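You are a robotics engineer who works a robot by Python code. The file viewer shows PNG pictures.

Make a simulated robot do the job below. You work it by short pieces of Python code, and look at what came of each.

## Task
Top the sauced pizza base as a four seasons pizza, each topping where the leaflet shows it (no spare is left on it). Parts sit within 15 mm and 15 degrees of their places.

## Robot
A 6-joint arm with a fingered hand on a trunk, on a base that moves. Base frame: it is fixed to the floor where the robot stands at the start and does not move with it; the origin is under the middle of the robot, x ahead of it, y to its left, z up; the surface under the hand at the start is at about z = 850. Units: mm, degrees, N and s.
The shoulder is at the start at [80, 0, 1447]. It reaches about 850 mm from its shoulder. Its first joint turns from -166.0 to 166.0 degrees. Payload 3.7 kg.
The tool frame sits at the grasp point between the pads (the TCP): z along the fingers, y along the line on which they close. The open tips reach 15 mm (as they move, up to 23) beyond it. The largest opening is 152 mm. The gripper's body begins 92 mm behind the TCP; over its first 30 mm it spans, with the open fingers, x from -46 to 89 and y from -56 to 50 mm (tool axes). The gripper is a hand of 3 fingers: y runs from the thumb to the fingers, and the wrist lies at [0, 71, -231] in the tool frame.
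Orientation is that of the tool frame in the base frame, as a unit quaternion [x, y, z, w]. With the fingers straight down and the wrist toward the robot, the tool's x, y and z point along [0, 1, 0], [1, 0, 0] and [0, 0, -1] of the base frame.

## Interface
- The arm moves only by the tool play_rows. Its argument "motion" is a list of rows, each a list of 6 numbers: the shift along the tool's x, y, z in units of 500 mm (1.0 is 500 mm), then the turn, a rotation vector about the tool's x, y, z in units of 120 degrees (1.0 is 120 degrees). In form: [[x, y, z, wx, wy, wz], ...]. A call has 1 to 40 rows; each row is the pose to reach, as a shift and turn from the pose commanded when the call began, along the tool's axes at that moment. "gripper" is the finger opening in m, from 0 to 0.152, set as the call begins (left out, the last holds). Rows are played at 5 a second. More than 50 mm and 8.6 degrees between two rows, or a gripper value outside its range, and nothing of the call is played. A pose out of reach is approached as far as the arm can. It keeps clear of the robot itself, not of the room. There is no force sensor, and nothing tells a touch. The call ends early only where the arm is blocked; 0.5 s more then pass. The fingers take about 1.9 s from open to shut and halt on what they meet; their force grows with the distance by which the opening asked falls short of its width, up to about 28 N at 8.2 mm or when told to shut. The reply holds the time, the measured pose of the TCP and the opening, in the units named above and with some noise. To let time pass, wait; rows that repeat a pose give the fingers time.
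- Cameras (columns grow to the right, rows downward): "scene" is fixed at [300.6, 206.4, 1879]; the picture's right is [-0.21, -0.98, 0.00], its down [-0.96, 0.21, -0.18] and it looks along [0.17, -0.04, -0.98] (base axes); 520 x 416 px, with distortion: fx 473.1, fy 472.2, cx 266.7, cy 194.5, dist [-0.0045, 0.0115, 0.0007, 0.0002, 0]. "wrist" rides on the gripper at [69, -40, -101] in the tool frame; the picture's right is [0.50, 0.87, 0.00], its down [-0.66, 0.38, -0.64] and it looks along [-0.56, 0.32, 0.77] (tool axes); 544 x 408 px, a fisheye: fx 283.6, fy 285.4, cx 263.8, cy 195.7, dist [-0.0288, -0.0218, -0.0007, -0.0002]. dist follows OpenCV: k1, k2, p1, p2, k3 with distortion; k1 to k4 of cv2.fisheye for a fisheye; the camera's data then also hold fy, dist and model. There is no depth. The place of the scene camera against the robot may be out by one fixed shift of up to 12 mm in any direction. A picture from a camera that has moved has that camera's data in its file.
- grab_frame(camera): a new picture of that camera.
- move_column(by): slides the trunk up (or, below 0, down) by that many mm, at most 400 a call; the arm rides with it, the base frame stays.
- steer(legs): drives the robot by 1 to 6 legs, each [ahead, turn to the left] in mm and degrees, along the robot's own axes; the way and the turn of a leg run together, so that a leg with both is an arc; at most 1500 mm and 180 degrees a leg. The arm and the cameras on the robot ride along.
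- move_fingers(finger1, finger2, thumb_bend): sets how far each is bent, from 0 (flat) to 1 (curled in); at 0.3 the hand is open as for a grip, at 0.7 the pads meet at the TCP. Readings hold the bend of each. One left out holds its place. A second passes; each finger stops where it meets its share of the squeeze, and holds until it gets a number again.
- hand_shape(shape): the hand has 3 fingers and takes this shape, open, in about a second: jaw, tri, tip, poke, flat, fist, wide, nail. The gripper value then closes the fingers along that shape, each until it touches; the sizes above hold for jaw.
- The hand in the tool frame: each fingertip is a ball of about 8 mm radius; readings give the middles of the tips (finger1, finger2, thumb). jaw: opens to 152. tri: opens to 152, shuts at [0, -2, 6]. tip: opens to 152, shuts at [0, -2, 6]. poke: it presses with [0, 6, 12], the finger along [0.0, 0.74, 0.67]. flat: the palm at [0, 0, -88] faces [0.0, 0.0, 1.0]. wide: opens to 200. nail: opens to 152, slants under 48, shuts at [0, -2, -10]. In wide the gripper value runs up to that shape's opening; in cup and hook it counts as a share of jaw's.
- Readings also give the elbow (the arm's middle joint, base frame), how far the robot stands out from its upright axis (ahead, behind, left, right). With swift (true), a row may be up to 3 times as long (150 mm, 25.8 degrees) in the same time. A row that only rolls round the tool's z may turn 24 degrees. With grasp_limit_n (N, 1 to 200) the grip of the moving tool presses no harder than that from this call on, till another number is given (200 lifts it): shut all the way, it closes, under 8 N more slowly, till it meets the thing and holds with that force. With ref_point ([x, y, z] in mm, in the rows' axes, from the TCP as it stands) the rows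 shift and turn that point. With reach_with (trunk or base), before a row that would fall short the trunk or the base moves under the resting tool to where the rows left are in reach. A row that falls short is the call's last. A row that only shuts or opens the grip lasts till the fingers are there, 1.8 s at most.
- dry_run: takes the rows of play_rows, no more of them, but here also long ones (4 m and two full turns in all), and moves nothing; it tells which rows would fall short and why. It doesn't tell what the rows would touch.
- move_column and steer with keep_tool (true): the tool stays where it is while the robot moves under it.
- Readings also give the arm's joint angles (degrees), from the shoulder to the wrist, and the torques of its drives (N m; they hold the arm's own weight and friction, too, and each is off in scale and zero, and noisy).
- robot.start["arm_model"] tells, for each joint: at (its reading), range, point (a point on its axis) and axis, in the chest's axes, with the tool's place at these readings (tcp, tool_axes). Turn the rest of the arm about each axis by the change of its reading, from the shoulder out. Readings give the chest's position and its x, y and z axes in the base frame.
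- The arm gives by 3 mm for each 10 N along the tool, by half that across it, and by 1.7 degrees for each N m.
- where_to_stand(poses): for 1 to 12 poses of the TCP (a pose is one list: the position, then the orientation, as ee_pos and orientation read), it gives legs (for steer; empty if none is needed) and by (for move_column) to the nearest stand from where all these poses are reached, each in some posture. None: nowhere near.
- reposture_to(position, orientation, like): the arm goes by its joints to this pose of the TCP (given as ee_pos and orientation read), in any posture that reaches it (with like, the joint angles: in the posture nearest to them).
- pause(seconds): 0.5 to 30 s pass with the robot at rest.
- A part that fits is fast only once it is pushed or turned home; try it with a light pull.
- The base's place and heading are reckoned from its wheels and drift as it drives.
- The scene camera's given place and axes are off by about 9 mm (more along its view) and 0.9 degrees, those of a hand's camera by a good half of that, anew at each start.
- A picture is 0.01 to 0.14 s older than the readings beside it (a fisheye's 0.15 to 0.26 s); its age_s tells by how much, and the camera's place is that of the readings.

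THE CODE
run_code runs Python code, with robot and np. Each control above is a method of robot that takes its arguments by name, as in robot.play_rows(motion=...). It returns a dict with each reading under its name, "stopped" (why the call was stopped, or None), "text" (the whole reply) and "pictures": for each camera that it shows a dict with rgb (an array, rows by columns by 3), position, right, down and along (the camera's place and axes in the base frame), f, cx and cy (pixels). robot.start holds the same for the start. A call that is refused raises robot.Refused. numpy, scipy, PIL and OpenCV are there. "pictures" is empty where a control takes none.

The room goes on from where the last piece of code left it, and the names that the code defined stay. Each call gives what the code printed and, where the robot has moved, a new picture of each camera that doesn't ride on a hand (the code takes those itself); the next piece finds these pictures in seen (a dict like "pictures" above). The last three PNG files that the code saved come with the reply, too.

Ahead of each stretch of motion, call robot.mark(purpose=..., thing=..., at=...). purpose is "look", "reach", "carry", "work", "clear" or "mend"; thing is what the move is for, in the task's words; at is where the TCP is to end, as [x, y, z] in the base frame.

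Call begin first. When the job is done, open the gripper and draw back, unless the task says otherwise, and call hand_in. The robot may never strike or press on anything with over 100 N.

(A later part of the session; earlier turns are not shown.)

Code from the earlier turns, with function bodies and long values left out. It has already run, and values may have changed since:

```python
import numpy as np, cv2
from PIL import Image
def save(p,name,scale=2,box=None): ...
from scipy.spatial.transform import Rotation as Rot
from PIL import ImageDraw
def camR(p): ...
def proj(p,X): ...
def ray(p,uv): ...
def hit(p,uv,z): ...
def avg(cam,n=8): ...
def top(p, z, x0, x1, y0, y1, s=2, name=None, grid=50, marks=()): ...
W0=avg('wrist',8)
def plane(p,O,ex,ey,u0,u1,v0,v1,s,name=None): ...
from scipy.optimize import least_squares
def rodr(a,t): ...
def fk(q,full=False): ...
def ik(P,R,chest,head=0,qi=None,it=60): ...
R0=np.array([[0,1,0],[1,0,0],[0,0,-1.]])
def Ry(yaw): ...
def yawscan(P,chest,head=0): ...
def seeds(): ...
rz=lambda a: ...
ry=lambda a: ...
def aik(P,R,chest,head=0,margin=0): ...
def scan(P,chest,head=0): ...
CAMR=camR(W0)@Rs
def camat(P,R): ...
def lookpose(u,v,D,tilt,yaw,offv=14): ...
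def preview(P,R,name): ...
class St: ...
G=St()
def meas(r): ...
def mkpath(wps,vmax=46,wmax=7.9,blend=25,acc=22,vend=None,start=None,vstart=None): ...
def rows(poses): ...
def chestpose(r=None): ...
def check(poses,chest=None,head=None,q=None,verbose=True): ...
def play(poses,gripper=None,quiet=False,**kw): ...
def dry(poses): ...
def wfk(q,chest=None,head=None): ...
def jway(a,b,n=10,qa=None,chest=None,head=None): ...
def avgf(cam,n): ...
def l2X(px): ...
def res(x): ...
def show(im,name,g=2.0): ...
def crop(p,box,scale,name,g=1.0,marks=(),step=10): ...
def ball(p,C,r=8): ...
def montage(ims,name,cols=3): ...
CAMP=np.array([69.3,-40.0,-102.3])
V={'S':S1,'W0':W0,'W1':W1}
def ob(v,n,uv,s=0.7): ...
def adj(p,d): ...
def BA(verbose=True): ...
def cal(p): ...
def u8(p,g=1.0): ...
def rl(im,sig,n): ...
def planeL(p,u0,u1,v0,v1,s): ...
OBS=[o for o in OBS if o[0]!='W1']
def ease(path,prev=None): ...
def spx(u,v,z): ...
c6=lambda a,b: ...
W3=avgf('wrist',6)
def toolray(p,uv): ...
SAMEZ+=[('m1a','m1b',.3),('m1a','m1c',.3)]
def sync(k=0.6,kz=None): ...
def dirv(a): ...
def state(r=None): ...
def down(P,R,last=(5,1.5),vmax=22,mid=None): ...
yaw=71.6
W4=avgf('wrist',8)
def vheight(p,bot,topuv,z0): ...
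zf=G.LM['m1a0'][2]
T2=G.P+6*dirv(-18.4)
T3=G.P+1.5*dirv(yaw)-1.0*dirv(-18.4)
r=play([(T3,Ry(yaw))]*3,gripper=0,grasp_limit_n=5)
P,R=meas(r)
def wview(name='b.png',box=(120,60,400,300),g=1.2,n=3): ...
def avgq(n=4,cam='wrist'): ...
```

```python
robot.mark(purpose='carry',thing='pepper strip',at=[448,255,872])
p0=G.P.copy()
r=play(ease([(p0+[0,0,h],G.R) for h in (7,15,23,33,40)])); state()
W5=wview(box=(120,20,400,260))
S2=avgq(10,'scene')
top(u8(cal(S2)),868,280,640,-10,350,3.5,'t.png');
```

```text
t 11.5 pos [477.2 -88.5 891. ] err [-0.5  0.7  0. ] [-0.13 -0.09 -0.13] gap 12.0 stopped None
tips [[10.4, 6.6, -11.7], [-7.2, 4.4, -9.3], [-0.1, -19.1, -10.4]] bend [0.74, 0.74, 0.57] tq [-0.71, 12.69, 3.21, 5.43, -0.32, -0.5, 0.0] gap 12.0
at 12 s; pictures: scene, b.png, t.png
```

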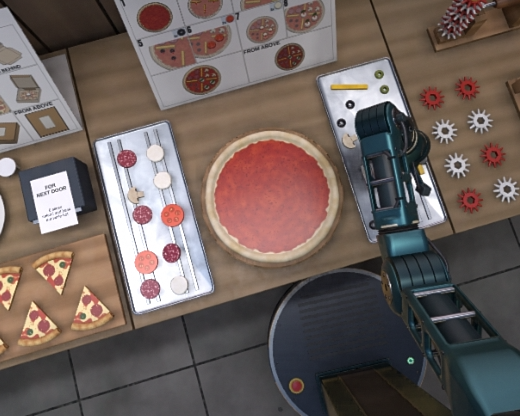

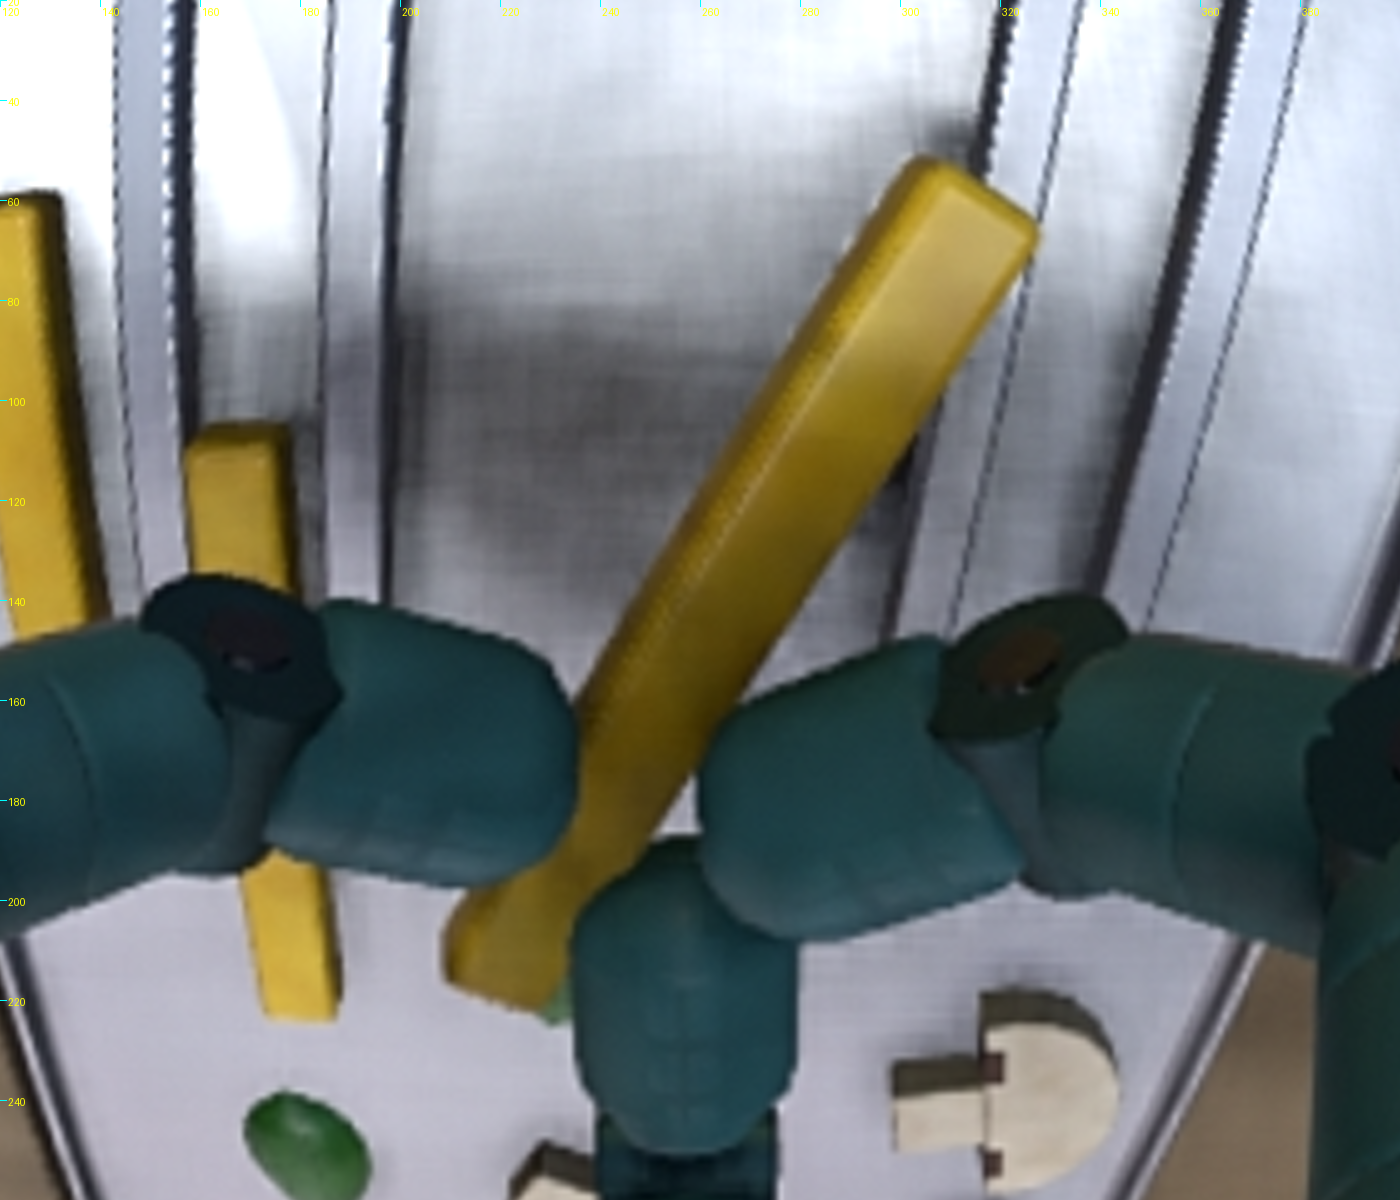

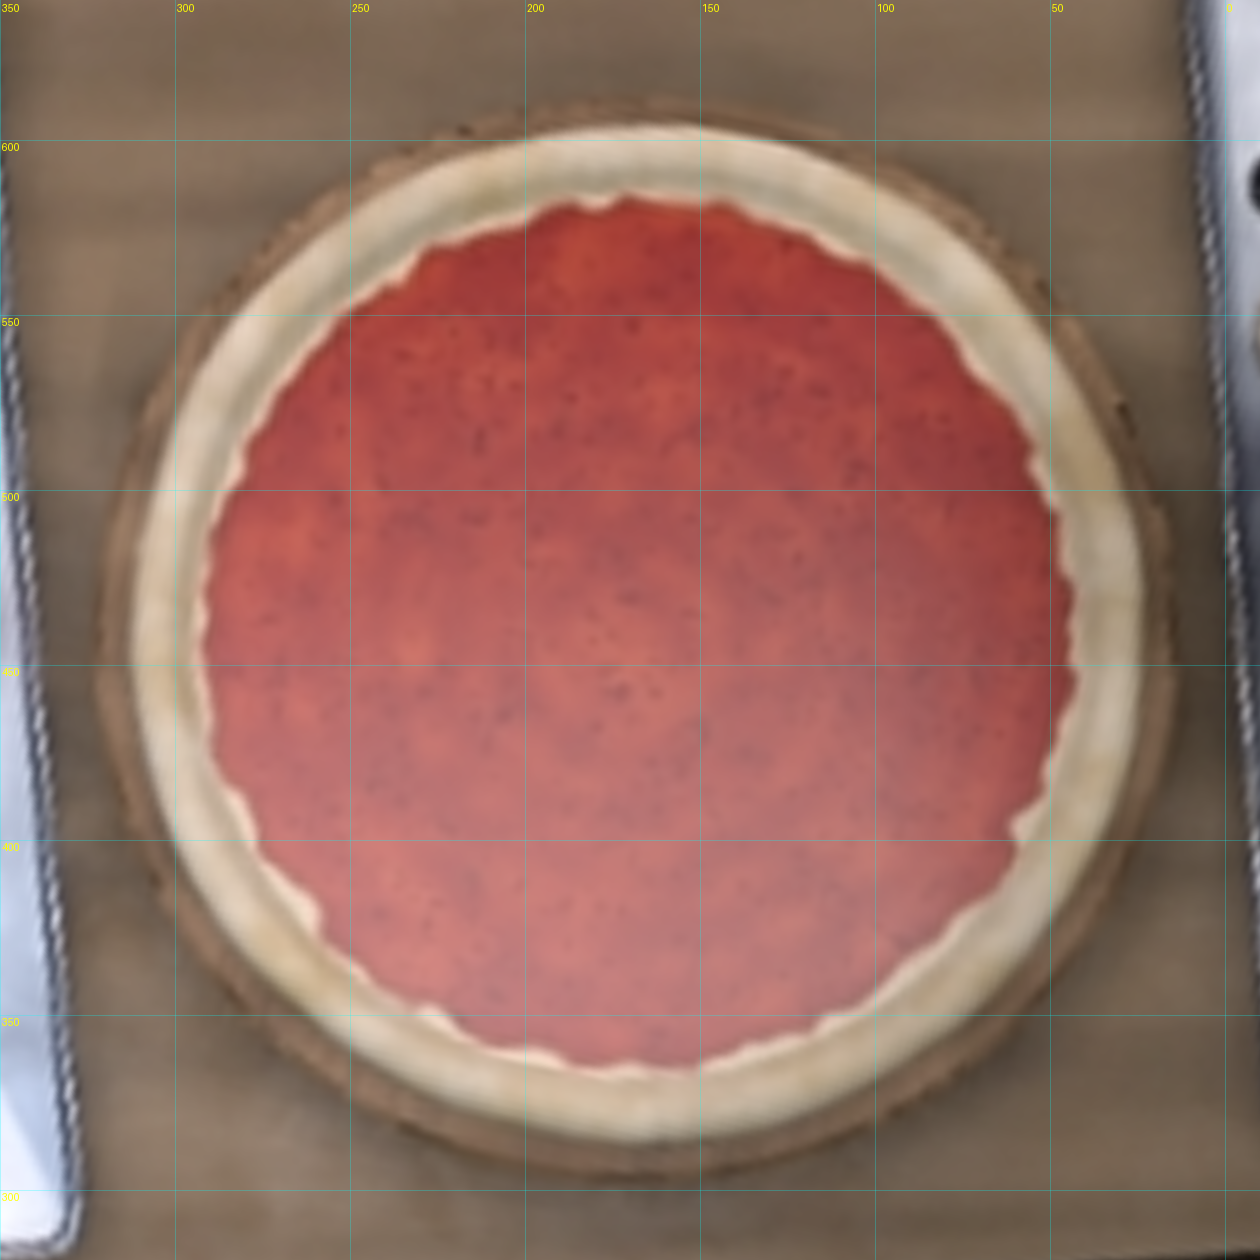

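```python
def toolview(W,zt,name,half=70,s=7,g=1.2,marks=()):
    """view in tool coordinates: up = +y tool, left = +x tool, plane at tool z=zt"""
    c=adj(camat(np.zeros(3),R0),G.dw); c['rgb']=u8(W,g)['rgb']
    top(c,-zt,-half,half,-half,half,s,name,grid=10,marks=marks); return c
tp=np.array(G.last['fingertips'])
toolview(W5,-5,'a.png',marks=[(t[1],t[0]) for t in tp])
# pizza height: sauce edge in W3 against the scene picture
def sauce(p):
    a=p['rgb'].astype(float); return ((a[...,0]-a[...,1])/(a[...,0]+a[...,1]+20)).astype(np.float32)
for z in range(858,882,2):
    pa=dict(cal(W3)); pa['rgb']=sauce(W3); pb=dict(cal(S2)); pb['rgb']=sauce(S2)
    ia=top(pa,z,440,510,35,70,2); ib=top(pb,z,440,510,35,70,2)
    print(z,np.corrcoef(ia.ravel(),ib.ravel())[0,1].round(3),end='; ')
top(u8(cal(W3)),868,380,640,-10,250,3.5,'t.png');
```

```text
858 -0.054; 860 -0.0; 862 0.058; 864 0.116; 866 0.172; 868 0.225; 870 0.272; 872 0.317; 874 0.359; 876 0.393; 878 0.414; 880 0.427;
at 12 s; pictures: a.png, t.png
```

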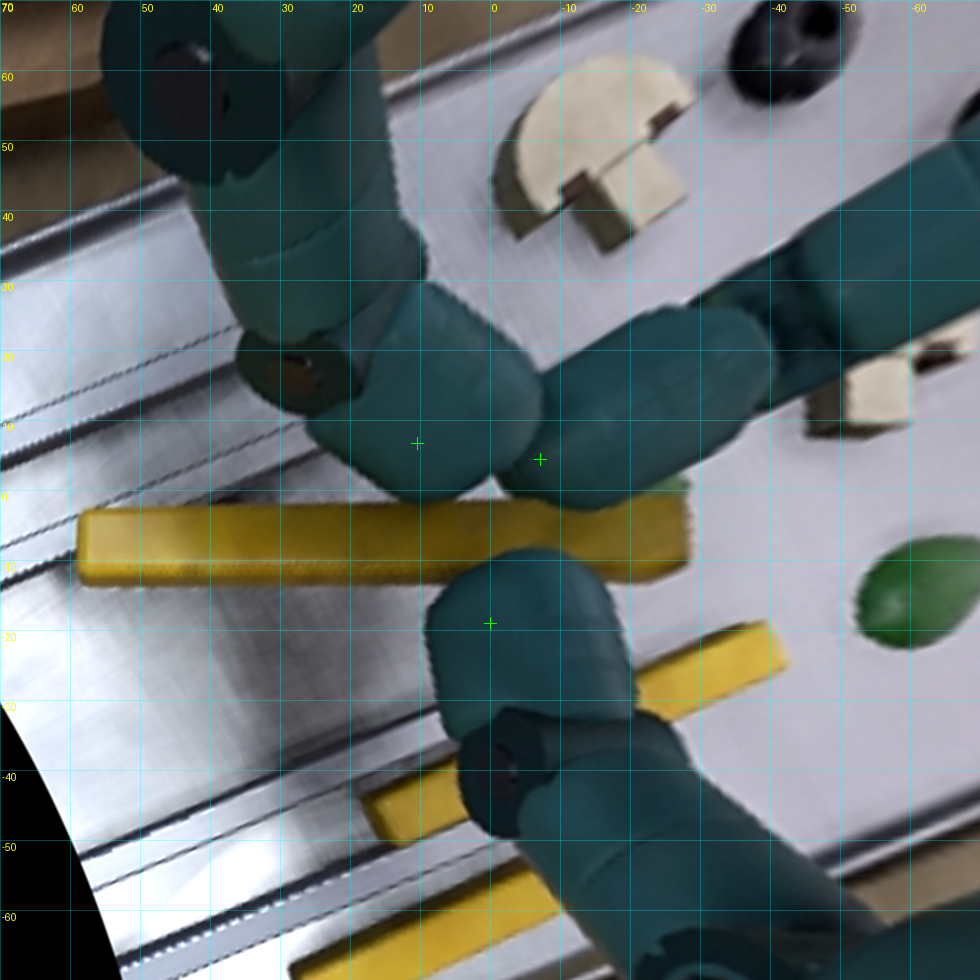

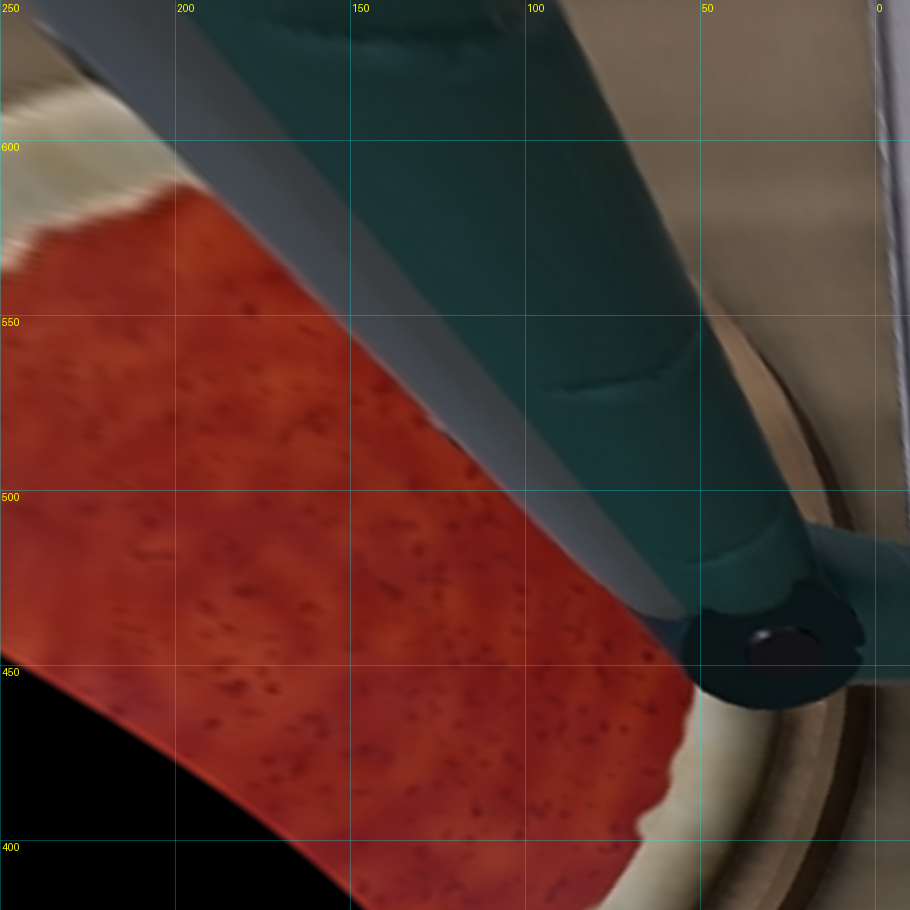

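```python
from scipy.spatial import ConvexHull
from scipy import ndimage as ndi
from skimage import measure
```

```text
Traceback (most recent call last):
  File "code30", line 4, in <module>
    from skimage import measure
ModuleNotFoundError: No module named 'skimage'
at 12 s; pictures: none, as the robot has not moved
```

```python
from scipy.spatial import ConvexHull
from scipy import ndimage as ndi
def score(p,kind):
    a=ndi.gaussian_filter(p['rgb'].astype(np.float32),(0.5,0.5,0)); r,g,b=a[...,0],a[...,1],a[...,2]; s=r+g+b+12
    if kind=='yellow': return np.minimum((g-b)/s-0.12,(r-g)/s+0.03)
    if kind=='green': return np.minimum((g-b)/s-0.05,(g-r)/s-0.03)
    if kind=='red': return (r-(g+b)/2)/s-0.10
    if kind=='finger': return np.minimum((g-r)/s-0.015,(b-r)/s-0.0)
def outline(p,kind,seed,up=4,sc=None,excl=True,rad=3):
    s=score(p,kind) if sc is None else sc
    S=cv2.resize(s,None,fx=up,fy=up,interpolation=cv2.INTER_LINEAR); m=(S>0).astype(np.uint8)
    m=cv2.morphologyEx(m,cv2.MORPH_OPEN,np.ones((5,5),np.uint8))
    n,lab=cv2.connectedComponents(m); out=[]
    ids={lab[int((sd[1]+.5)*up),int((sd[0]+.5)*up)] for sd in np.reshape(seed,(-1,2)) if 0<=sd[0]<s.shape[1]-1 and 0<=sd[1]<s.shape[0]-1}-{0}
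    for k in ids:
        c=max(cv2.findContours((lab==k).astype(np.uint8),cv2.RETR_EXTERNAL,cv2.CHAIN_APPROX_NONE)[0],key=len)[::3,0]
        out.append((c+.5)/up-.5)
    c=np.concatenate(out)
    ok=(c[:,0]>2)&(c[:,1]>2)&(c[:,0]<s.shape[1]-3)&(c[:,1]<s.shape[0]-3)
    if excl:
        a=p['rgb'].astype(np.float32)
        f=(score(p,'finger')>0)&(a[...,2]>0.75*a[...,1])&(a.sum(-1)<330)&((a[...,1]-a[...,0])/(a.sum(-1)+12)>0.04)
        f=ndi.binary_dilation(ndi.binary_opening(f,iterations=2),iterations=rad+1)
        ok&=~f[np.round(c[:,1]).astype(int).clip(0,s.shape[0]-1),np.round(c[:,0]).astype(int).clip(0,s.shape[1]-1)]
    return c[ok]
def hulldist(uv,c):
    h=ConvexHull(uv); return (c@h.equations[:,:2].T+h.equations[:,2]).max(1)
def boxpts(L,Wd,Hh,e=0.9):
    o=[]
    for sx in (-1,1):
        for sy in (-1,1):
            for sz in (-1,1):
                b=np.array([sx*L,sy*Wd,sz*Hh])/2; s=np.array([sx,sy,sz])*e
                o+= [b-s*[0,1,1],b-s*[1,0,1],b-s*[1,1,0]]
    return np.array(o)
def place(M,x): return M@Rot.from_euler('ZYX',x[3:6],degrees=True).as_matrix().T+x[:3]
def fit(cams,cs,model,x0,sig,name=None,raw=None,scale=5):
    x0=np.array(x0,float); sig=np.array(sig,float)
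    mk=(lambda x: place(model(*x[6:]),x)) if callable(model) else (lambda x: place(model,x))
    def f(x):
        X=mk(x); return np.r_[np.concatenate([hulldist(proj(p,X),c) for p,c in zip(cams,cs)])/1.0,(x-x0)/sig]
    s=least_squares(f,x0,loss='soft_l1',f_scale=0.7,x_scale=np.minimum(sig,1))
    n=sum(len(c) for c in cs); print('fit',s.x.round(1),'med res',np.median(np.abs(s.fun[:n])).round(2),'n',n)
    if name:
        p=cams[-1]; uv=proj(p,mk(s.x)); h=uv[ConvexHull(uv).vertices]; lo=np.floor(uv.min(0)-25); hi=np.ceil(uv.max(0)+25)
        sc=min(10,800/max(hi-lo))
        I=crop(p,(*lo,*hi),sc,None,1.2,[np.r_[h,h[:1]]],step=20); D=ImageDraw.Draw(I)
        for a in cs[-1]: D.point(tuple((a-lo)*sc),fill=(0,255,255))
        I.save(name)
    return s.x
cs=[outline(p,'yellow',proj(cal(p),np.array([[445,-85,858.],[490,-100,858]]))) for p in (W0,W3,W4)]
x=fit([cal(p) for p in (W0,W3,W4)],cs,boxpts,[459.5,-90,857.3,-18.4,0,0,82,9.5,7],[5,5,.5,5,.01,.01,3,2,2],'a.png')
STRIP=boxpts(*x[6:])
def toolcam(W):
    c=adj(camat(np.zeros(3),R0),G.dw); c['rgb']=W['rgb']; return c
c=outline(W5,'yellow',[(290,100),(220,208)])
xh=fit([toolcam(W5)],[c],STRIP,[-6.5,17,3,90,0,0],[3,5,5,5,20,30],'b.png')
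```

```text
fit [458.4 -90.  860.6 -19.4   0.    0.   83.   11.6   2.8] med res 0.39 n 954
fit [-7.5 17.1  2.7 88.3  7.5 -5.4] med res 0.32 n 355
at 12 s; pictures: a.png, b.png
```

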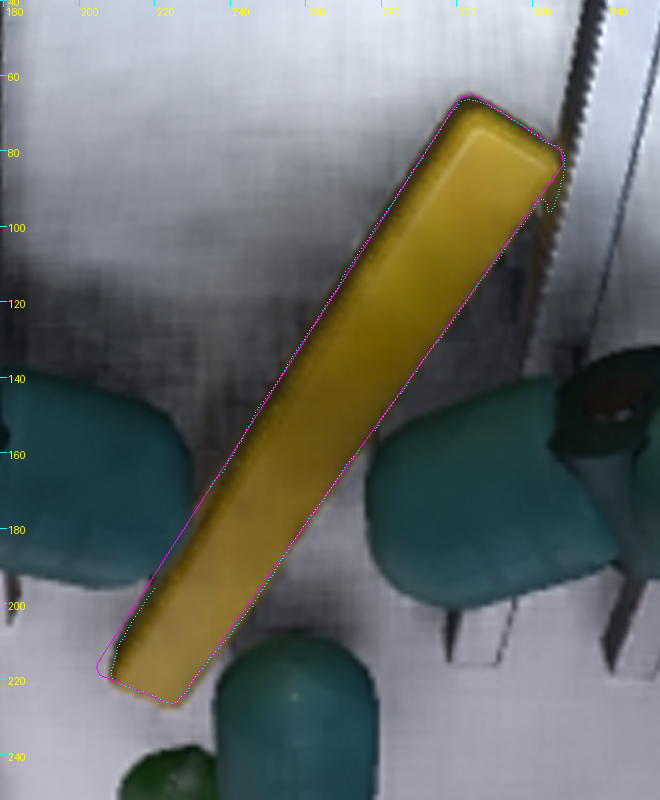

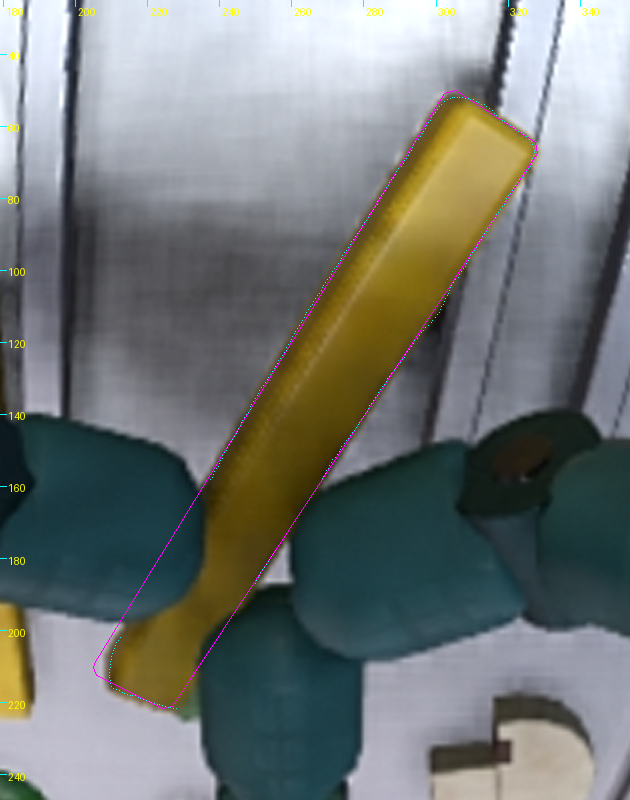

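```python
STRIP=boxpts(83,10.2,7.2)
xh=fit([toolcam(W5)],[c],STRIP,[-6.5,17,3,90,0,0],[3,5,5,5,20,30],'b.png')
PC=np.array([459.0,168.0]); TH=4.8; ZP=872.5
def tgt(rt,up): return PC+rt*dirv(TH-90)[:2]+up*dirv(TH)[:2]
def tcp_for(target,Y,inhand,z):
    """inhand: offset of the part in the yaw-0 hand frame (x=tool y, y=tool x)"""
    return np.r_[target-(rz(Y)[:2,:2]@np.array(inhand[:2])),z]
Y=TH+90+180-xh[3]; T=tcp_for(tgt(-74.8,0),Y,xh,873.5); print(Y,T)
def yawof(R): return np.degrees(np.arctan2(R[1,1],R[0,1]))
def travel(P,Y,y0,zmid,pre=(),post=(),n=8,**kw):
    """arc from the present pose (yaw y0) to P (yaw Y); pre/post are extra waypoints"""
    a=pre[-1][0] if pre else G.P; P=np.array(P,float); wp=list(pre)
    for t in np.arange(1,n+1)/n:
        p=a+t*(P-a); p[2]+=max(0,zmid-(a[2]+P[2])/2)*np.sin(np.pi*t)**0.6 if t<1 else 0
        wp.append((p,Ry(y0+t*(Y-y0))))
    return mkpath(wp+list(post),**kw)
path=ease(travel(T+[0,0,26],Y,71.6,918,blend=16))
print([p.round() for p,_ in path]); check(path); d=dry(path)
```

```text
fit [-7.7 17.   3.4 89.6  3.3  2.4] med res 0.35 n 355
185.21618470528625 [443.4844908  258.77374459 873.5       ]
[array([477., -81., 893.]), array([475., -63., 899.]), array([473., -39., 906.]), array([471., -16., 909.]), array([468.,   7., 913.]), array([466.,  30., 915.]), array([464.,  53., 916.]), array([461.,  76., 918.]), array([459., 100., 918.]), array([457., 123., 918.]), array([455., 146., 917.]), array([452., 169., 916.]), array([450., 192., 914.]), array([448., 216., 911.]), array([446., 238., 905.]), array([444., 252., 901.]), array([444., 258., 900.]), array([443., 259., 900.])]
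n 18 q end [ -41.   15.    0.   83.  -24.  -66. -141.] min [ -41.   11.    0.   73.  -41. -102. -141.] max [  2.  21.   0.  92. -24. -66. -82.]
every row is in reach
fingertips at the last pose, as now bent (base frame): [[437.0, 249.0, 912.0], [438.0, 267.0, 909.0], [461.0, 261.0, 910.0]]
at 12 s; pictures: scene, b.png
```

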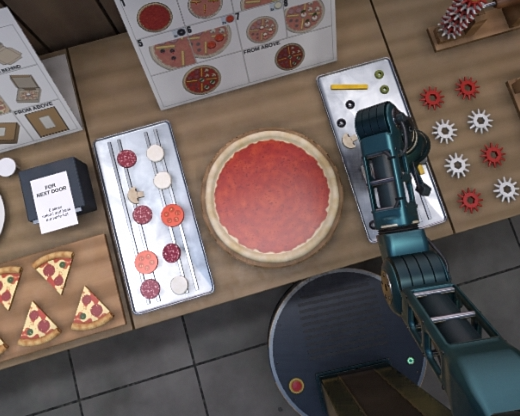

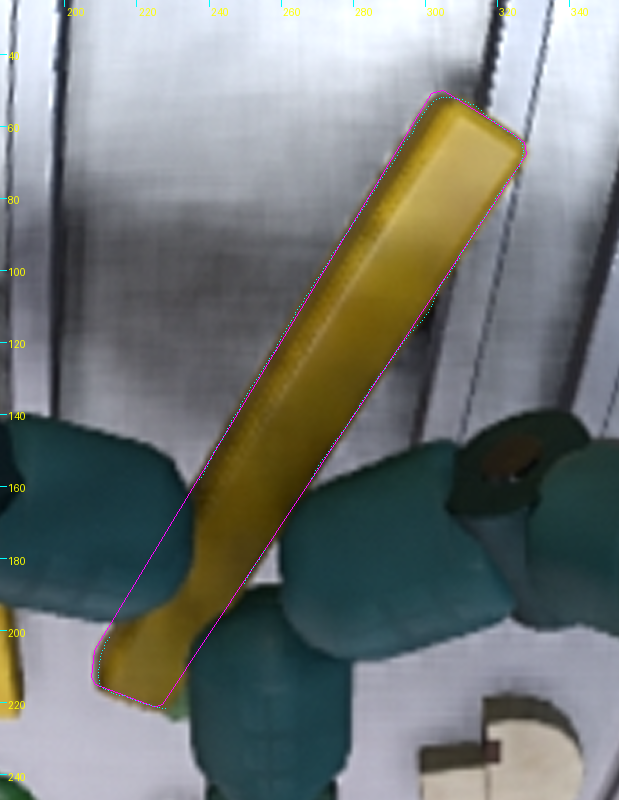

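```python
robot.mark(purpose='carry',thing='pepper strip',at=[float(v) for v in T.round()])
r=play(path); state()
W6=avgq(6); V['W6']=W6
crop(W6,(0,0,544,408),3,'a.png',1.3,step=20)
top(u8(cal(W6),1.3),872.5,290,640,100,560,3.5,'t.png');
```

```text
t 15.4 pos [440.2 259.3 898.1] err [-3.3  0.5 -1.4] [-0.33  0.15  0.05] gap 12.1 stopped None
tips [[10.4, 6.6, -11.7], [-7.2, 4.4, -9.3], [-0.1, -19.1, -10.4]] bend [0.74, 0.74, 0.57] tq [-0.09, 12.11, 2.84, 6.16, -0.31, 0.09, 0.06] gap 12.1
at 15 s; pictures: scene, a.png, t.png
```

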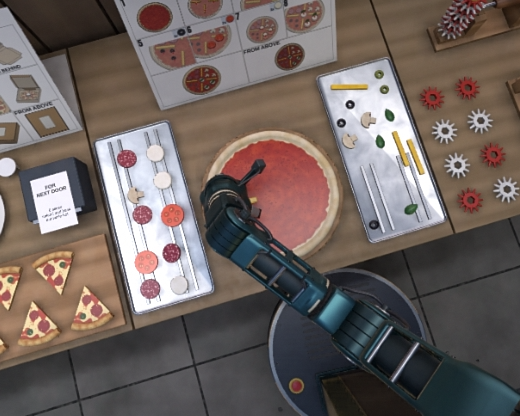

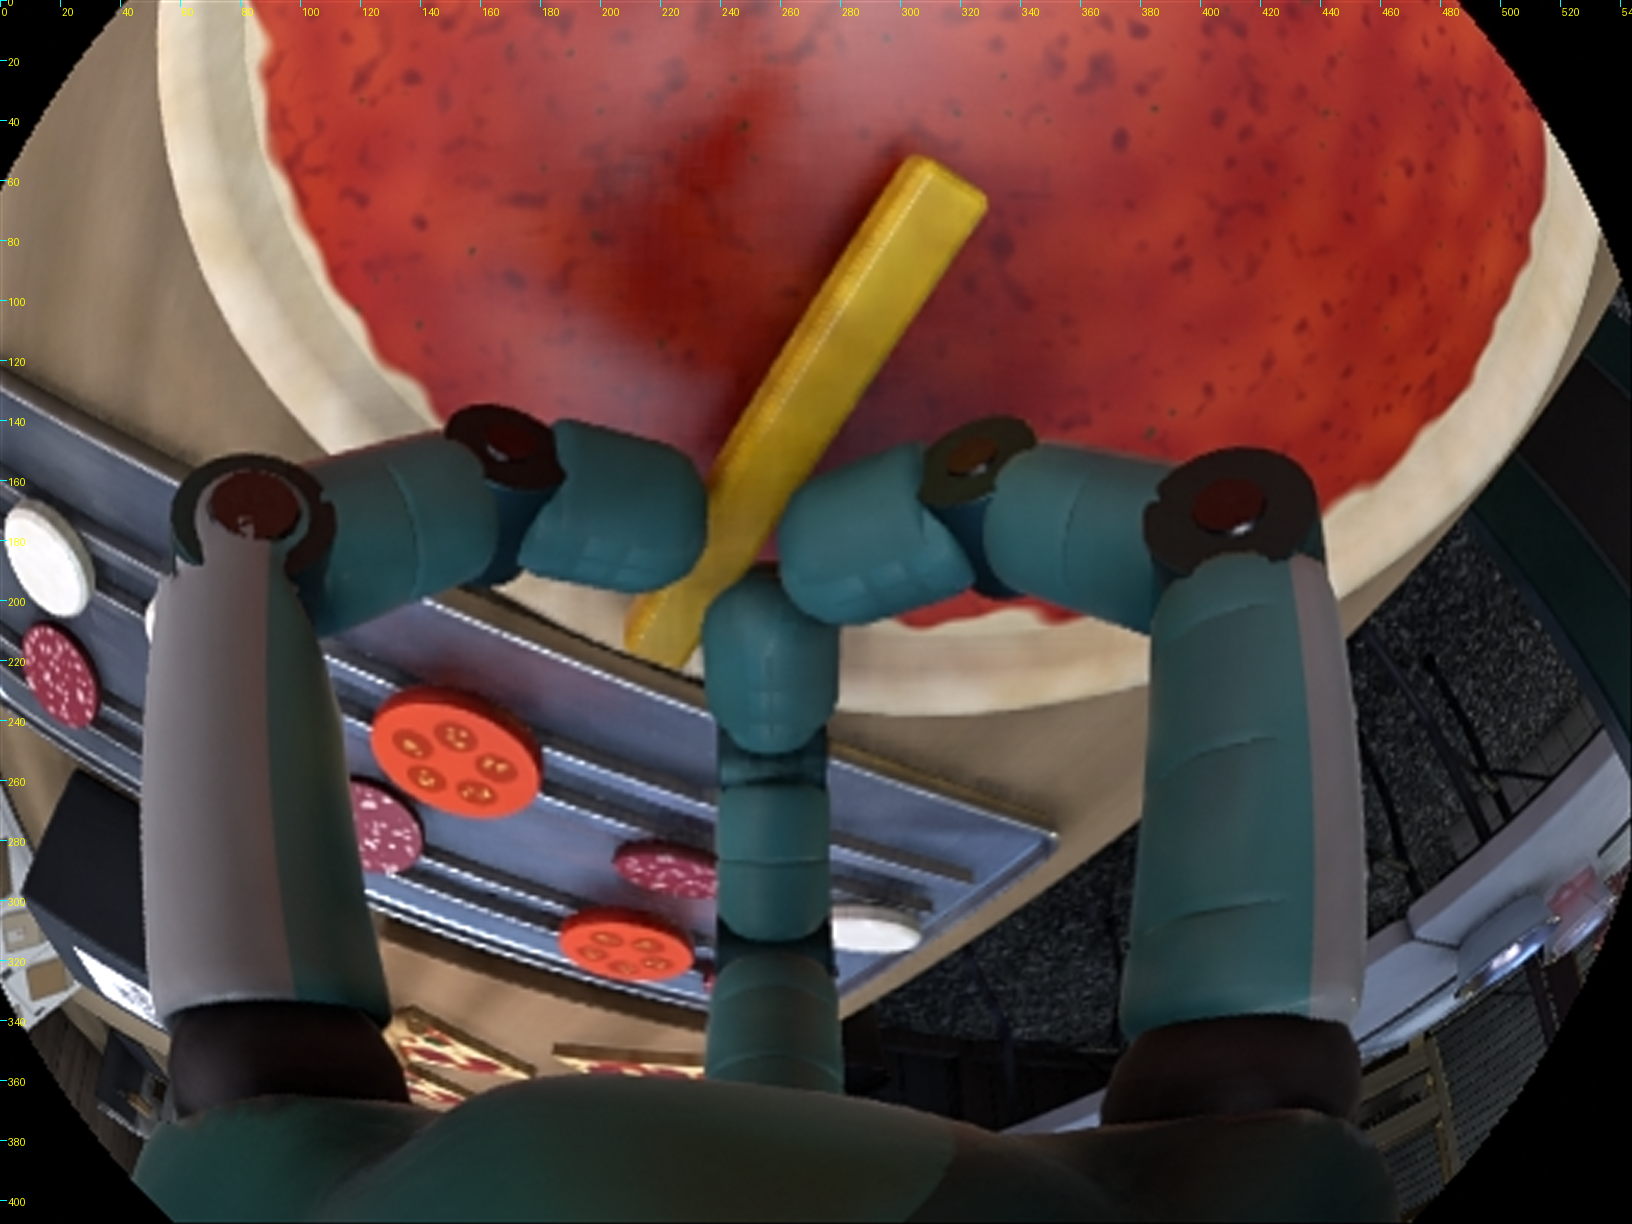

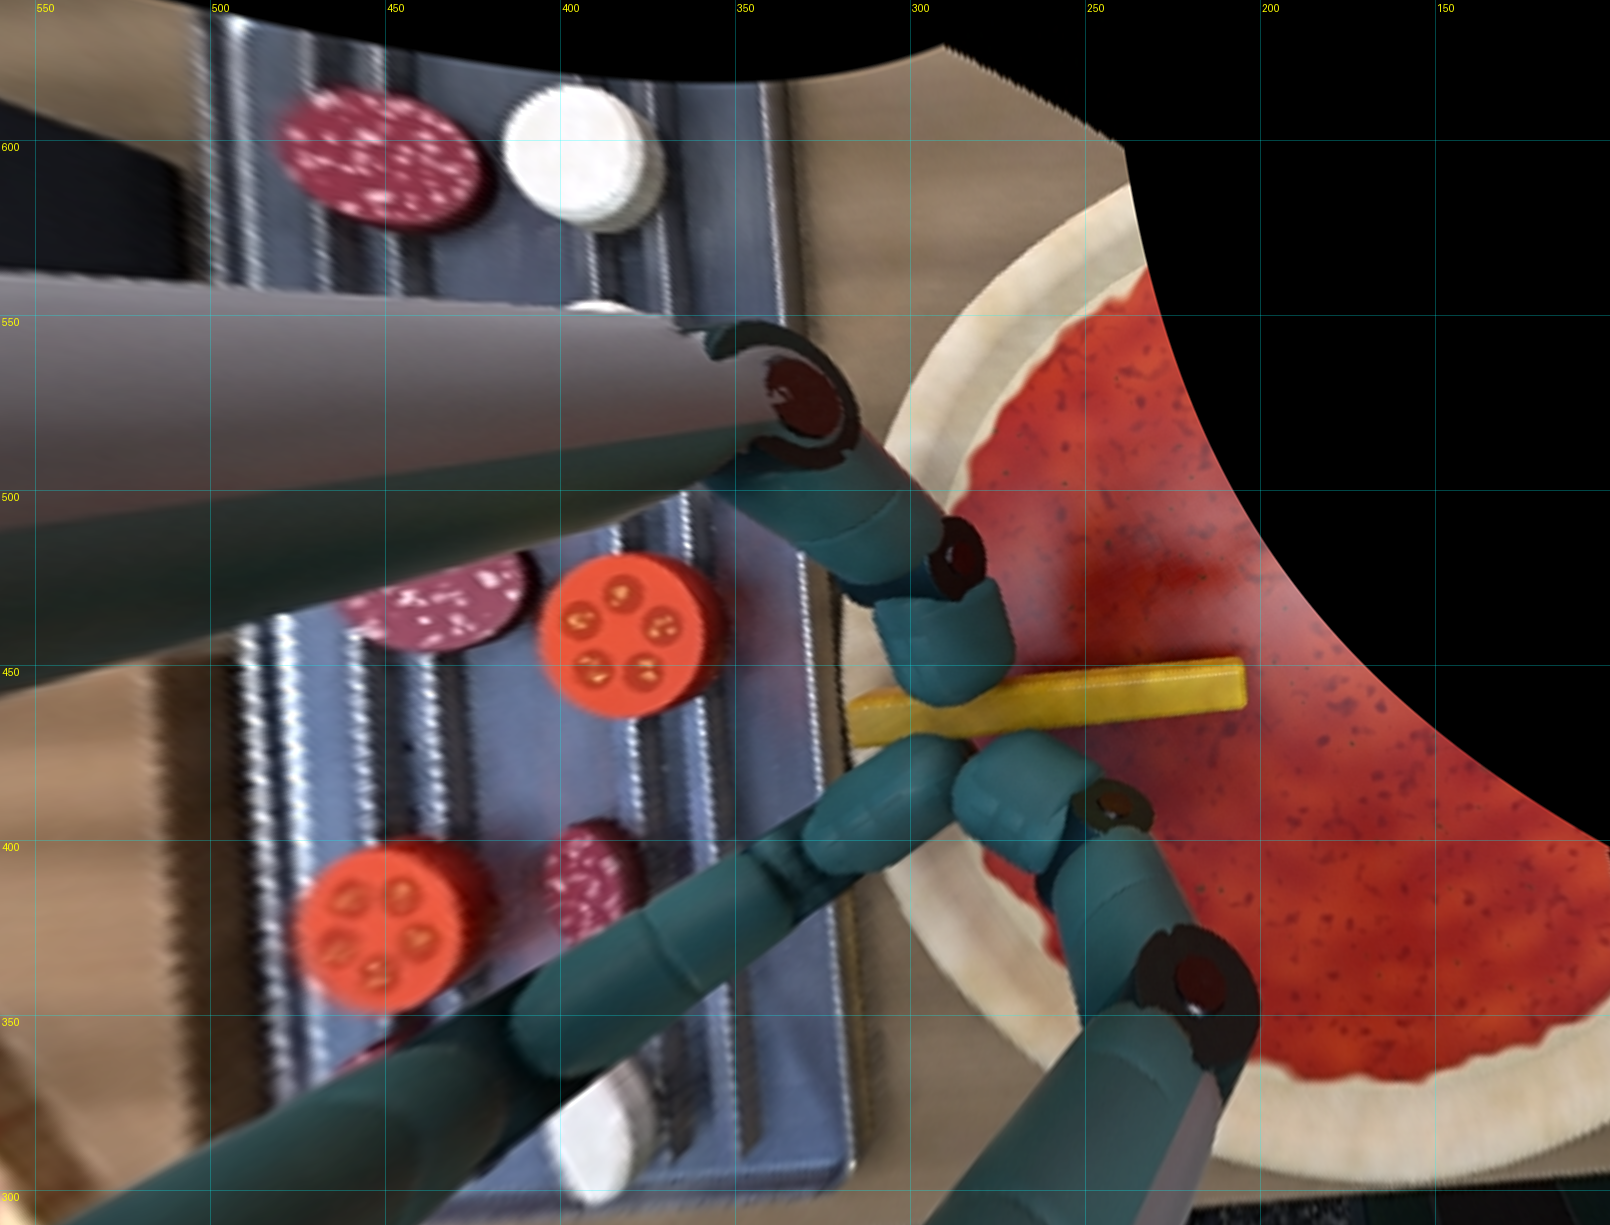

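```python
def hp(p,z,x,y,h,s,sig):
    im=top(p,z,x-h,x+h,y-h,y+h,s).astype(np.float32); L=np.log(im+8)
    g=L[...,0]*0.7+L[...,1]*0.3
    return (ndi.gaussian_filter(g,0.4*s)-ndi.gaussian_filter(g,sig*s)).astype(np.float32),im
def match(pa,pb,z,x,y,h=12,srch=8,s=2,sig=3,red=True):
    a,ia=hp(pa,z,x,y,h,s,sig); b,ib=hp(pb,z,x,y,h+srch,s,sig)
    if red:
        for im in (ia,ib[srch*s:-srch*s,srch*s:-srch*s]):
            if np.mean(im[...,0]>im[...,1]*1.25+5)<0.995: return None
    m=cv2.matchTemplate(b,a,cv2.TM_CCOEFF_NORMED); i,j=np.unravel_index(m.argmax(),m.shape)
    if not(0<i<m.shape[0]-1 and 0<j<m.shape[1]-1): return None
    di=.5*(m[i-1,j]-m[i+1,j])/(m[i-1,j]-2*m[i,j]+m[i+1,j]); dj=.5*(m[i,j-1]-m[i,j+1])/(m[i,j-1]-2*m[i,j]+m[i,j+1])
    return np.array([srch-(i+di)/s,srch-(j+dj)/s]),m.max()
def hasob(v,n): return any(o[0]==v and o[1]==n for o in OBS)
def link(va,vb,z,pts,thr=0.6,tag='s',sg=0.7,pb=None,**kw):
    pa=cal(V[va]); pb=cal(pb or V[vb]); k=0
    for x,y in pts:
        m=match(pa,pb,z,x,y,**kw)
        if m is None or m[1]<thr: continue
        n='%s%s_%d_%d'%(tag,va,x,y)
        if not hasob(va,n):
            ob(va,n,proj(pa,np.array([x,y,z])),0.5)
            if tag=='s':
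                if G.sref is None: G.sref=n
                else: SAMEZ.append((G.sref,n,0.3))
        ob(vb,n,proj(pb,np.array([x+m[0][0],y+m[0][1],z])),sg); k+=1
        print((x,y),m[0].round(1),round(float(m[1]),2),end='; ')
    print('\n',va,vb,k)
G.sref=None
grid=[(x,y) for x in range(360,570,20) for y in range(70,280,20) if np.hypot(x-459,y-168)<108]
link('W6','W3',872.5,grid,0.55)
link('W6','S',872.5,grid,0.55,pb=S2,sg=0.4,h=16,sig=5)
for z,c in ((866,(459,391)),(866,(369,462))): print(match(cal(W6),cal(S2),z,*c,h=20,srch=12,red=False,sig=6))
```

```text
code34:3: RuntimeWarning: invalid value encountered in log
  im=top(p,z,x-h,x+h,y-h,y+h,s).astype(np.float32); L=np.log(im+8)
(500, 230) [ 3.1 -2.7] 0.69; (500, 250) [ 3.  -2.8] 0.63; (520, 250) [ 3.2 -3.4] 0.62; 
 W6 W3 3
(360, 150) [ 3.7 -2.3] 0.87; (360, 170) [ 3.5 -2.1] 0.81; (380, 130) [ 3.2 -2.2] 0.89; (380, 150) [ 3.2 -2.3] 0.88; (380, 170) [ 3.1 -2.2] 0.82; (380, 190) [ 3.4 -2.2] 0.62; (400, 150) [ 3.1 -2.5] 0.89; (400, 170) [ 3.2 -2.4] 0.88; (400, 190) [ 3.2 -2.5] 0.87; (420, 190) [ 3.3 -2.4] 0.82; (420, 210) [ 3.3 -2.8] 0.73; (500, 250) [ 3.3 -2.9] 0.77; (520, 250) [ 3.3 -3.1] 0.65; 
 W6 S 13
(array([ 3.7445356 , -4.00498291]), np.float32(0.4308812))
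(array([ 3.91635319, -2.73653767]), np.float32(0.53946704))
at 15 s; pictures: none, as the robot has not moved
```

```python
BA(); print()
for v in ('W0','W2','W3','W4','W6'):
    p=V[v]; Rt=camR(p).T@CAMR; print(v,(p['position']-Rt@CAMP).round(1),np.degrees(Rot.from_matrix(Rt@R0.T).as_rotvec()).round(2))
P,R=meas(G.last); print(P,wfk(np.array(G.last['joint angles']))[0])
```

```text
dw [-0.36 -0.08 -0.38  3.35  3.89  1.58] [0.19 0.18 0.11 0.6  0.73 0.68]
ds [ 0.64  0.19  0.42 -3.21  7.61 -5.12] [0.33 0.28 0.13 5.08 6.06 3.24]
rms 0.4757773791255036
tips [-0.5  2.9 -0.3 -0.4  2.1  1.8  2.3  0.3 -1.3 -2. ]
LBL [701.7 374.5 856.4] 1.6 | LBR [738.3 -43.2 856.5] 1.6 | bo2 [589.4 -18.9 862.3] 1.3 | fa [751.8  67.  893.9] 1.6 | g0 [707.9 368.6 860.3] 1.9 | g1 [725.7 166.3 859.4] 3.2 | g2 [742.1 -35.3 860.5] 1.9 | g3 [748.6 369.1 937.5] 1.4 | g4 [767.  169.7 936.2] 1.7 | g5 [784.2 -29.3 937.5] 1.4 | g6 [ 810.8  173.1 1013. ] 1.3 | go1 [ 646.5 -132.8  862.3] 1.4 | go2 [ 684.2 -129.9  862.4] 1.4 | gr1 [ 606.2 -236.2  858.4] 1.7 | gr2 [ 449.1 -334.5  858.5] 1.8 | gw1 [ 524.2 -242.8  858.5] 1.8 | gw2 [ 442.5 -248.7  858.4] 1.7 | gw3 [ 531.  -327.5  858.4] 1.8 | lA [547.4 -95.6 853. ] 1.9 | lB [ 603.6 -126.9  853. ] 1.8 | lC [ 373.5 -140.6  864.8] 2.3 | m1a [545.2 -46.2 860.9] 1.2 | m1a0 [545.2 -46.1 853.7] 1.3 | m1b [556.7 -42.3 860.9] 1.2 | m1c [563.9 -25.4 861. ] 1.2 | sW6_360_150 [361.6 148.5 873.4] 1.2 | sW6_360_170 [361.5 168.5 873.4] 1.2 | sW6_380_130 [381.5 128.5 873.4] 1.2 | sW6_380_150 [381.4 148.5 873.4] 1.2 | sW6_380_170 [381.4 168.5 873.4] 1.2 | sW6_380_190 [381.4 188.5 873.4] 1.2 | sW6_400_150 [401.4 148.6 873.4] 1.2 | sW6_400_170 [401.4 168.5 873.4] 1.2 | sW6_400_190 [401.4 188.5 873.4] 1.2 | sW6_420_190 [421.3 188.6 873.4] 1.2 | sW6_420_210 [421.3 208.5 873.4] 1.2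 | sW6_500_230 [501.  228.7 873.4] 1.2 | sW6_500_250 [500.9 248.6 873.4] 1.2 | sW6_520_250 [520.9 248.6 873.4] 1.2 | 
W0 [ 518.6 -133.4  922.5] [0. 0. 0.]
W2 [ 687.4  105.4 1031.5] [-16.69 -31.64  62.52]
W3 [461.  -91.5 904. ] [-0.19 -0.08 71.43]
W4 [472.4 -87.8 853.8] [ 0.08 -0.08 71.53]
W6 [440.2 260.3 897.6] [-9.0000e-02 -2.4000e-01 -1.7484e+02]
[440.2 259.3 898.1] [440.45292294 259.62817775 899.72783898]
at 15 s; pictures: none, as the robot has not moved
```

```python
def pizzafit(S,z=873.4):
    p=cal(S); a=np.linspace(0,2*np.pi,360,endpoint=False); rr=np.arange(105,140,.5); sc=sauce(S)
    X=np.stack([459+rr[None]*np.cos(a)[:,None],168+rr[None]*np.sin(a)[:,None],np.full((360,len(rr)),z)],-1)
    uv=proj(p,X).astype(np.float32); v=cv2.remap(sc,uv[...,0],uv[...,1],cv2.INTER_LINEAR)
    k=np.argmin(np.diff(ndi.gaussian_filter1d(v,2,axis=1),axis=1),1); E=X[np.arange(360),k,:2]
    s=least_squares(lambda x:np.linalg.norm(E-x[:2],axis=1)-x[2],[459,168,124],loss='soft_l1'); return s.x
pz=pizzafit(S2); print(pz); PC=pz[:2].copy(); ZP=873.4
e=G.LM['LBR']-G.LM['LBL']; print('table angle',np.degrees(np.arctan2(e[1],e[0]))+90); TH=5.0
sync(0.8)
Y=TH+90+180-xh[3]; T=tcp_for(tgt(-74.6,0),Y,xh,874.0); print(T,Y)
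path=mkpath([(T,Ry(Y))],vmax=14,acc=8,vend=2.5,vstart=9); print([p.round(1) for p,_ in path])
robot.mark(purpose='carry',thing='pepper strip',at=[float(v) for v in T.round()])
r=play(path); state()
robot.mark(purpose='clear',thing='pepper strip',at=[float(v) for v in (T+[0,0,45]).round()])
r=play([(G.P,G.R)],gripper=25); state()
W=wview(box=(120,20,400,260))
```

```text
[456.23988828 169.23727845 122.26283401]
table angle 5.004700790004989
[440.42504526 259.75707184 874.        ] 185.41618470528624
[array([440.7, 259.3, 891.8]), array([440.6, 259.6, 881.8]), array([440.5, 259.7, 875.8]), array([440.4, 259.8, 874. ])]
t 16.5 pos [441.8 259.1 875. ] err [ 1.4 -0.7  1. ] [0.32 0.02 0.26] gap 12.1 stopped None
tips [[10.4, 6.6, -11.7], [-7.2, 4.4, -9.3], [-0.1, -19.1, -10.4]] bend [0.74, 0.74, 0.56] tq [0.12, 12.44, 2.97, 6.19, -0.24, 0.16, 0.08] gap 12.1
t 17.8 pos [441.9 259.  874.8] err [ 1.5 -0.8  0.8] [0.32 0.02 0.26] gap 25.2 stopped None
tips [[17.3, 10.4, -10.5], [-19.0, 11.2, -9.6], [0.1, -21.0, -10.2]] bend [0.7, 0.69, 0.55] tq [-0.31, 12.05, 2.27, 5.82, -0.06, -0.03, 0.0] gap 25.2
at 18 s; pictures: scene, b.png
```

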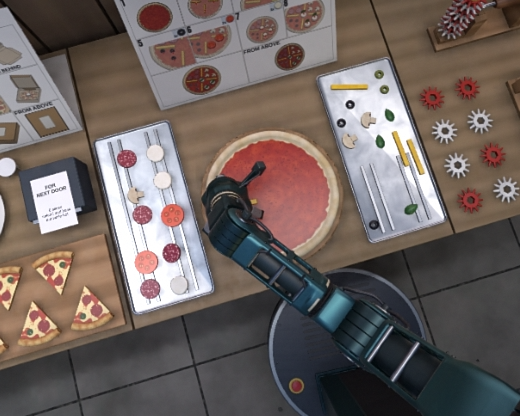

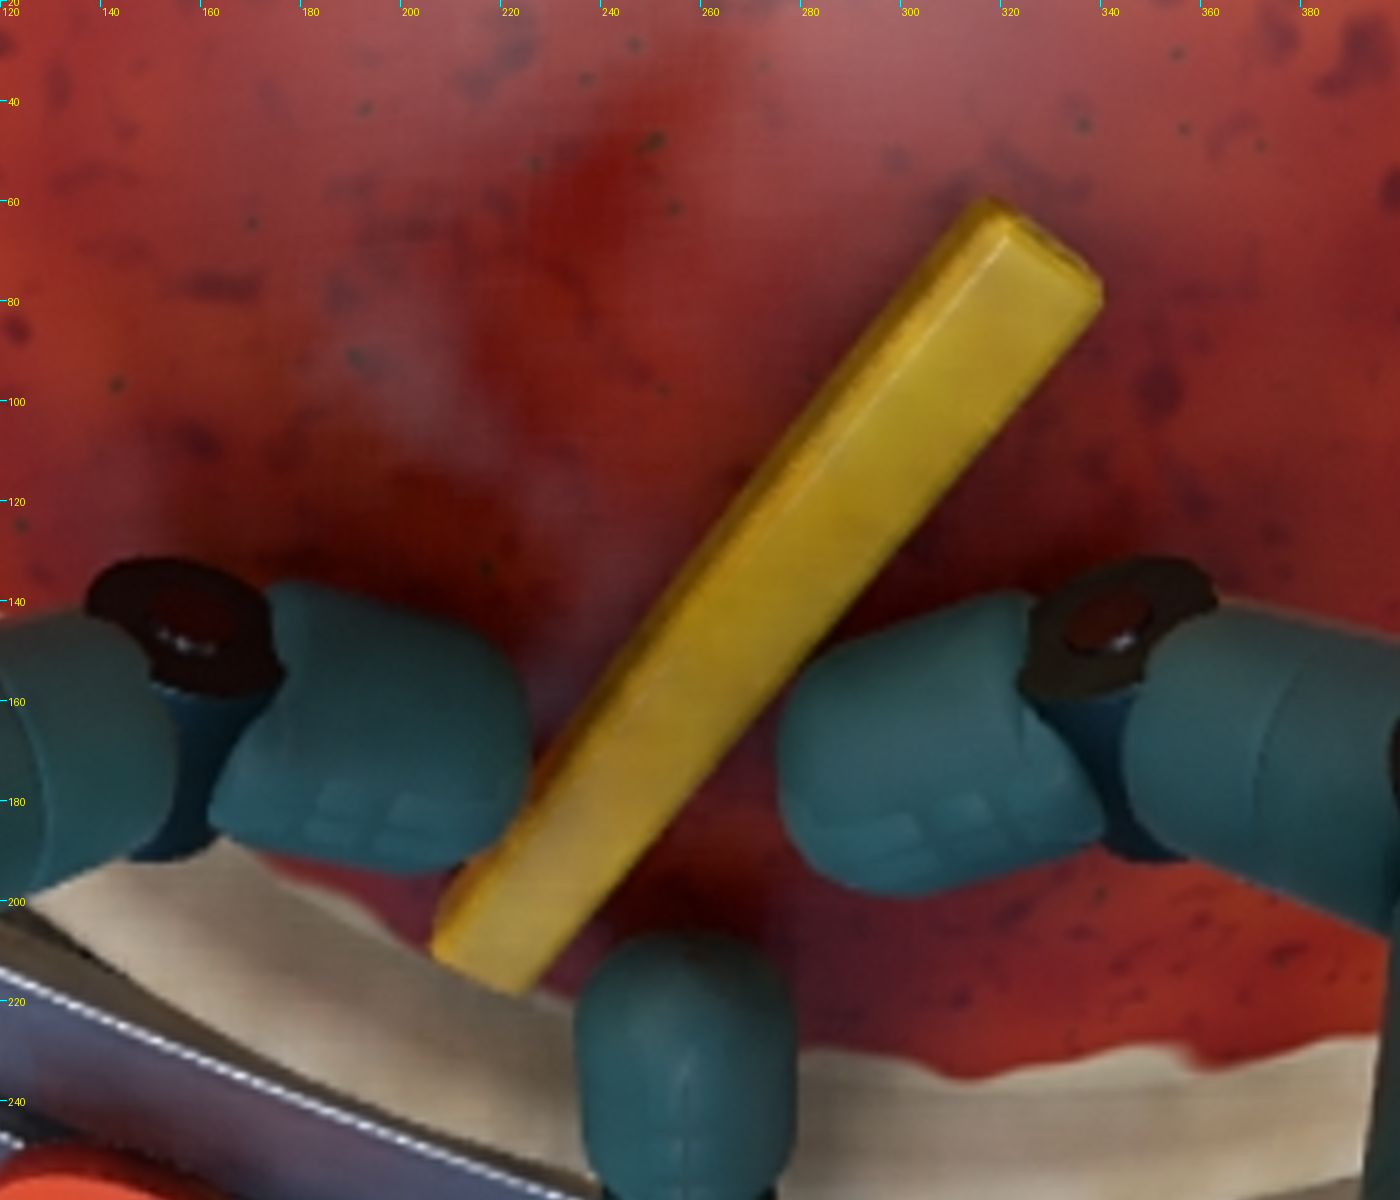

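```python
W7=avgq(6); V['W7']=W7
c=outline(W7,'yellow',[(290,120)])
x=fit([cal(W7)],[c],STRIP,[*tgt(-74.6,0),877,95,0,0],[10,10,.3,20,.01,.01],'a.png'); print('target',tgt(-74.6,0))
montage([crop(W0,(150,130,250,190),8,None,1.2),crop(W3,(90,40,190,100),8,None,1.0),crop(W4,(20,60,120,120),8,None,1.2),crop(W4,(330,240,430,300),8,None,1.2)],'b.png',2)
ims=[Image.fromarray(top(u8(cal(p)),853.7,420,560,-200,-110,6,'t.png',grid=10)) and Image.open('t.png').copy() for p in (W0,W3,W4)]
montage(ims,'t.png',3)
```

```text
fit [454.1 242.8 892.9  90.8   0.   -0. ] med res 0.49 n 400
target [449.73806987 243.55340293]
at 18 s; pictures: a.png, b.png, t.png
```

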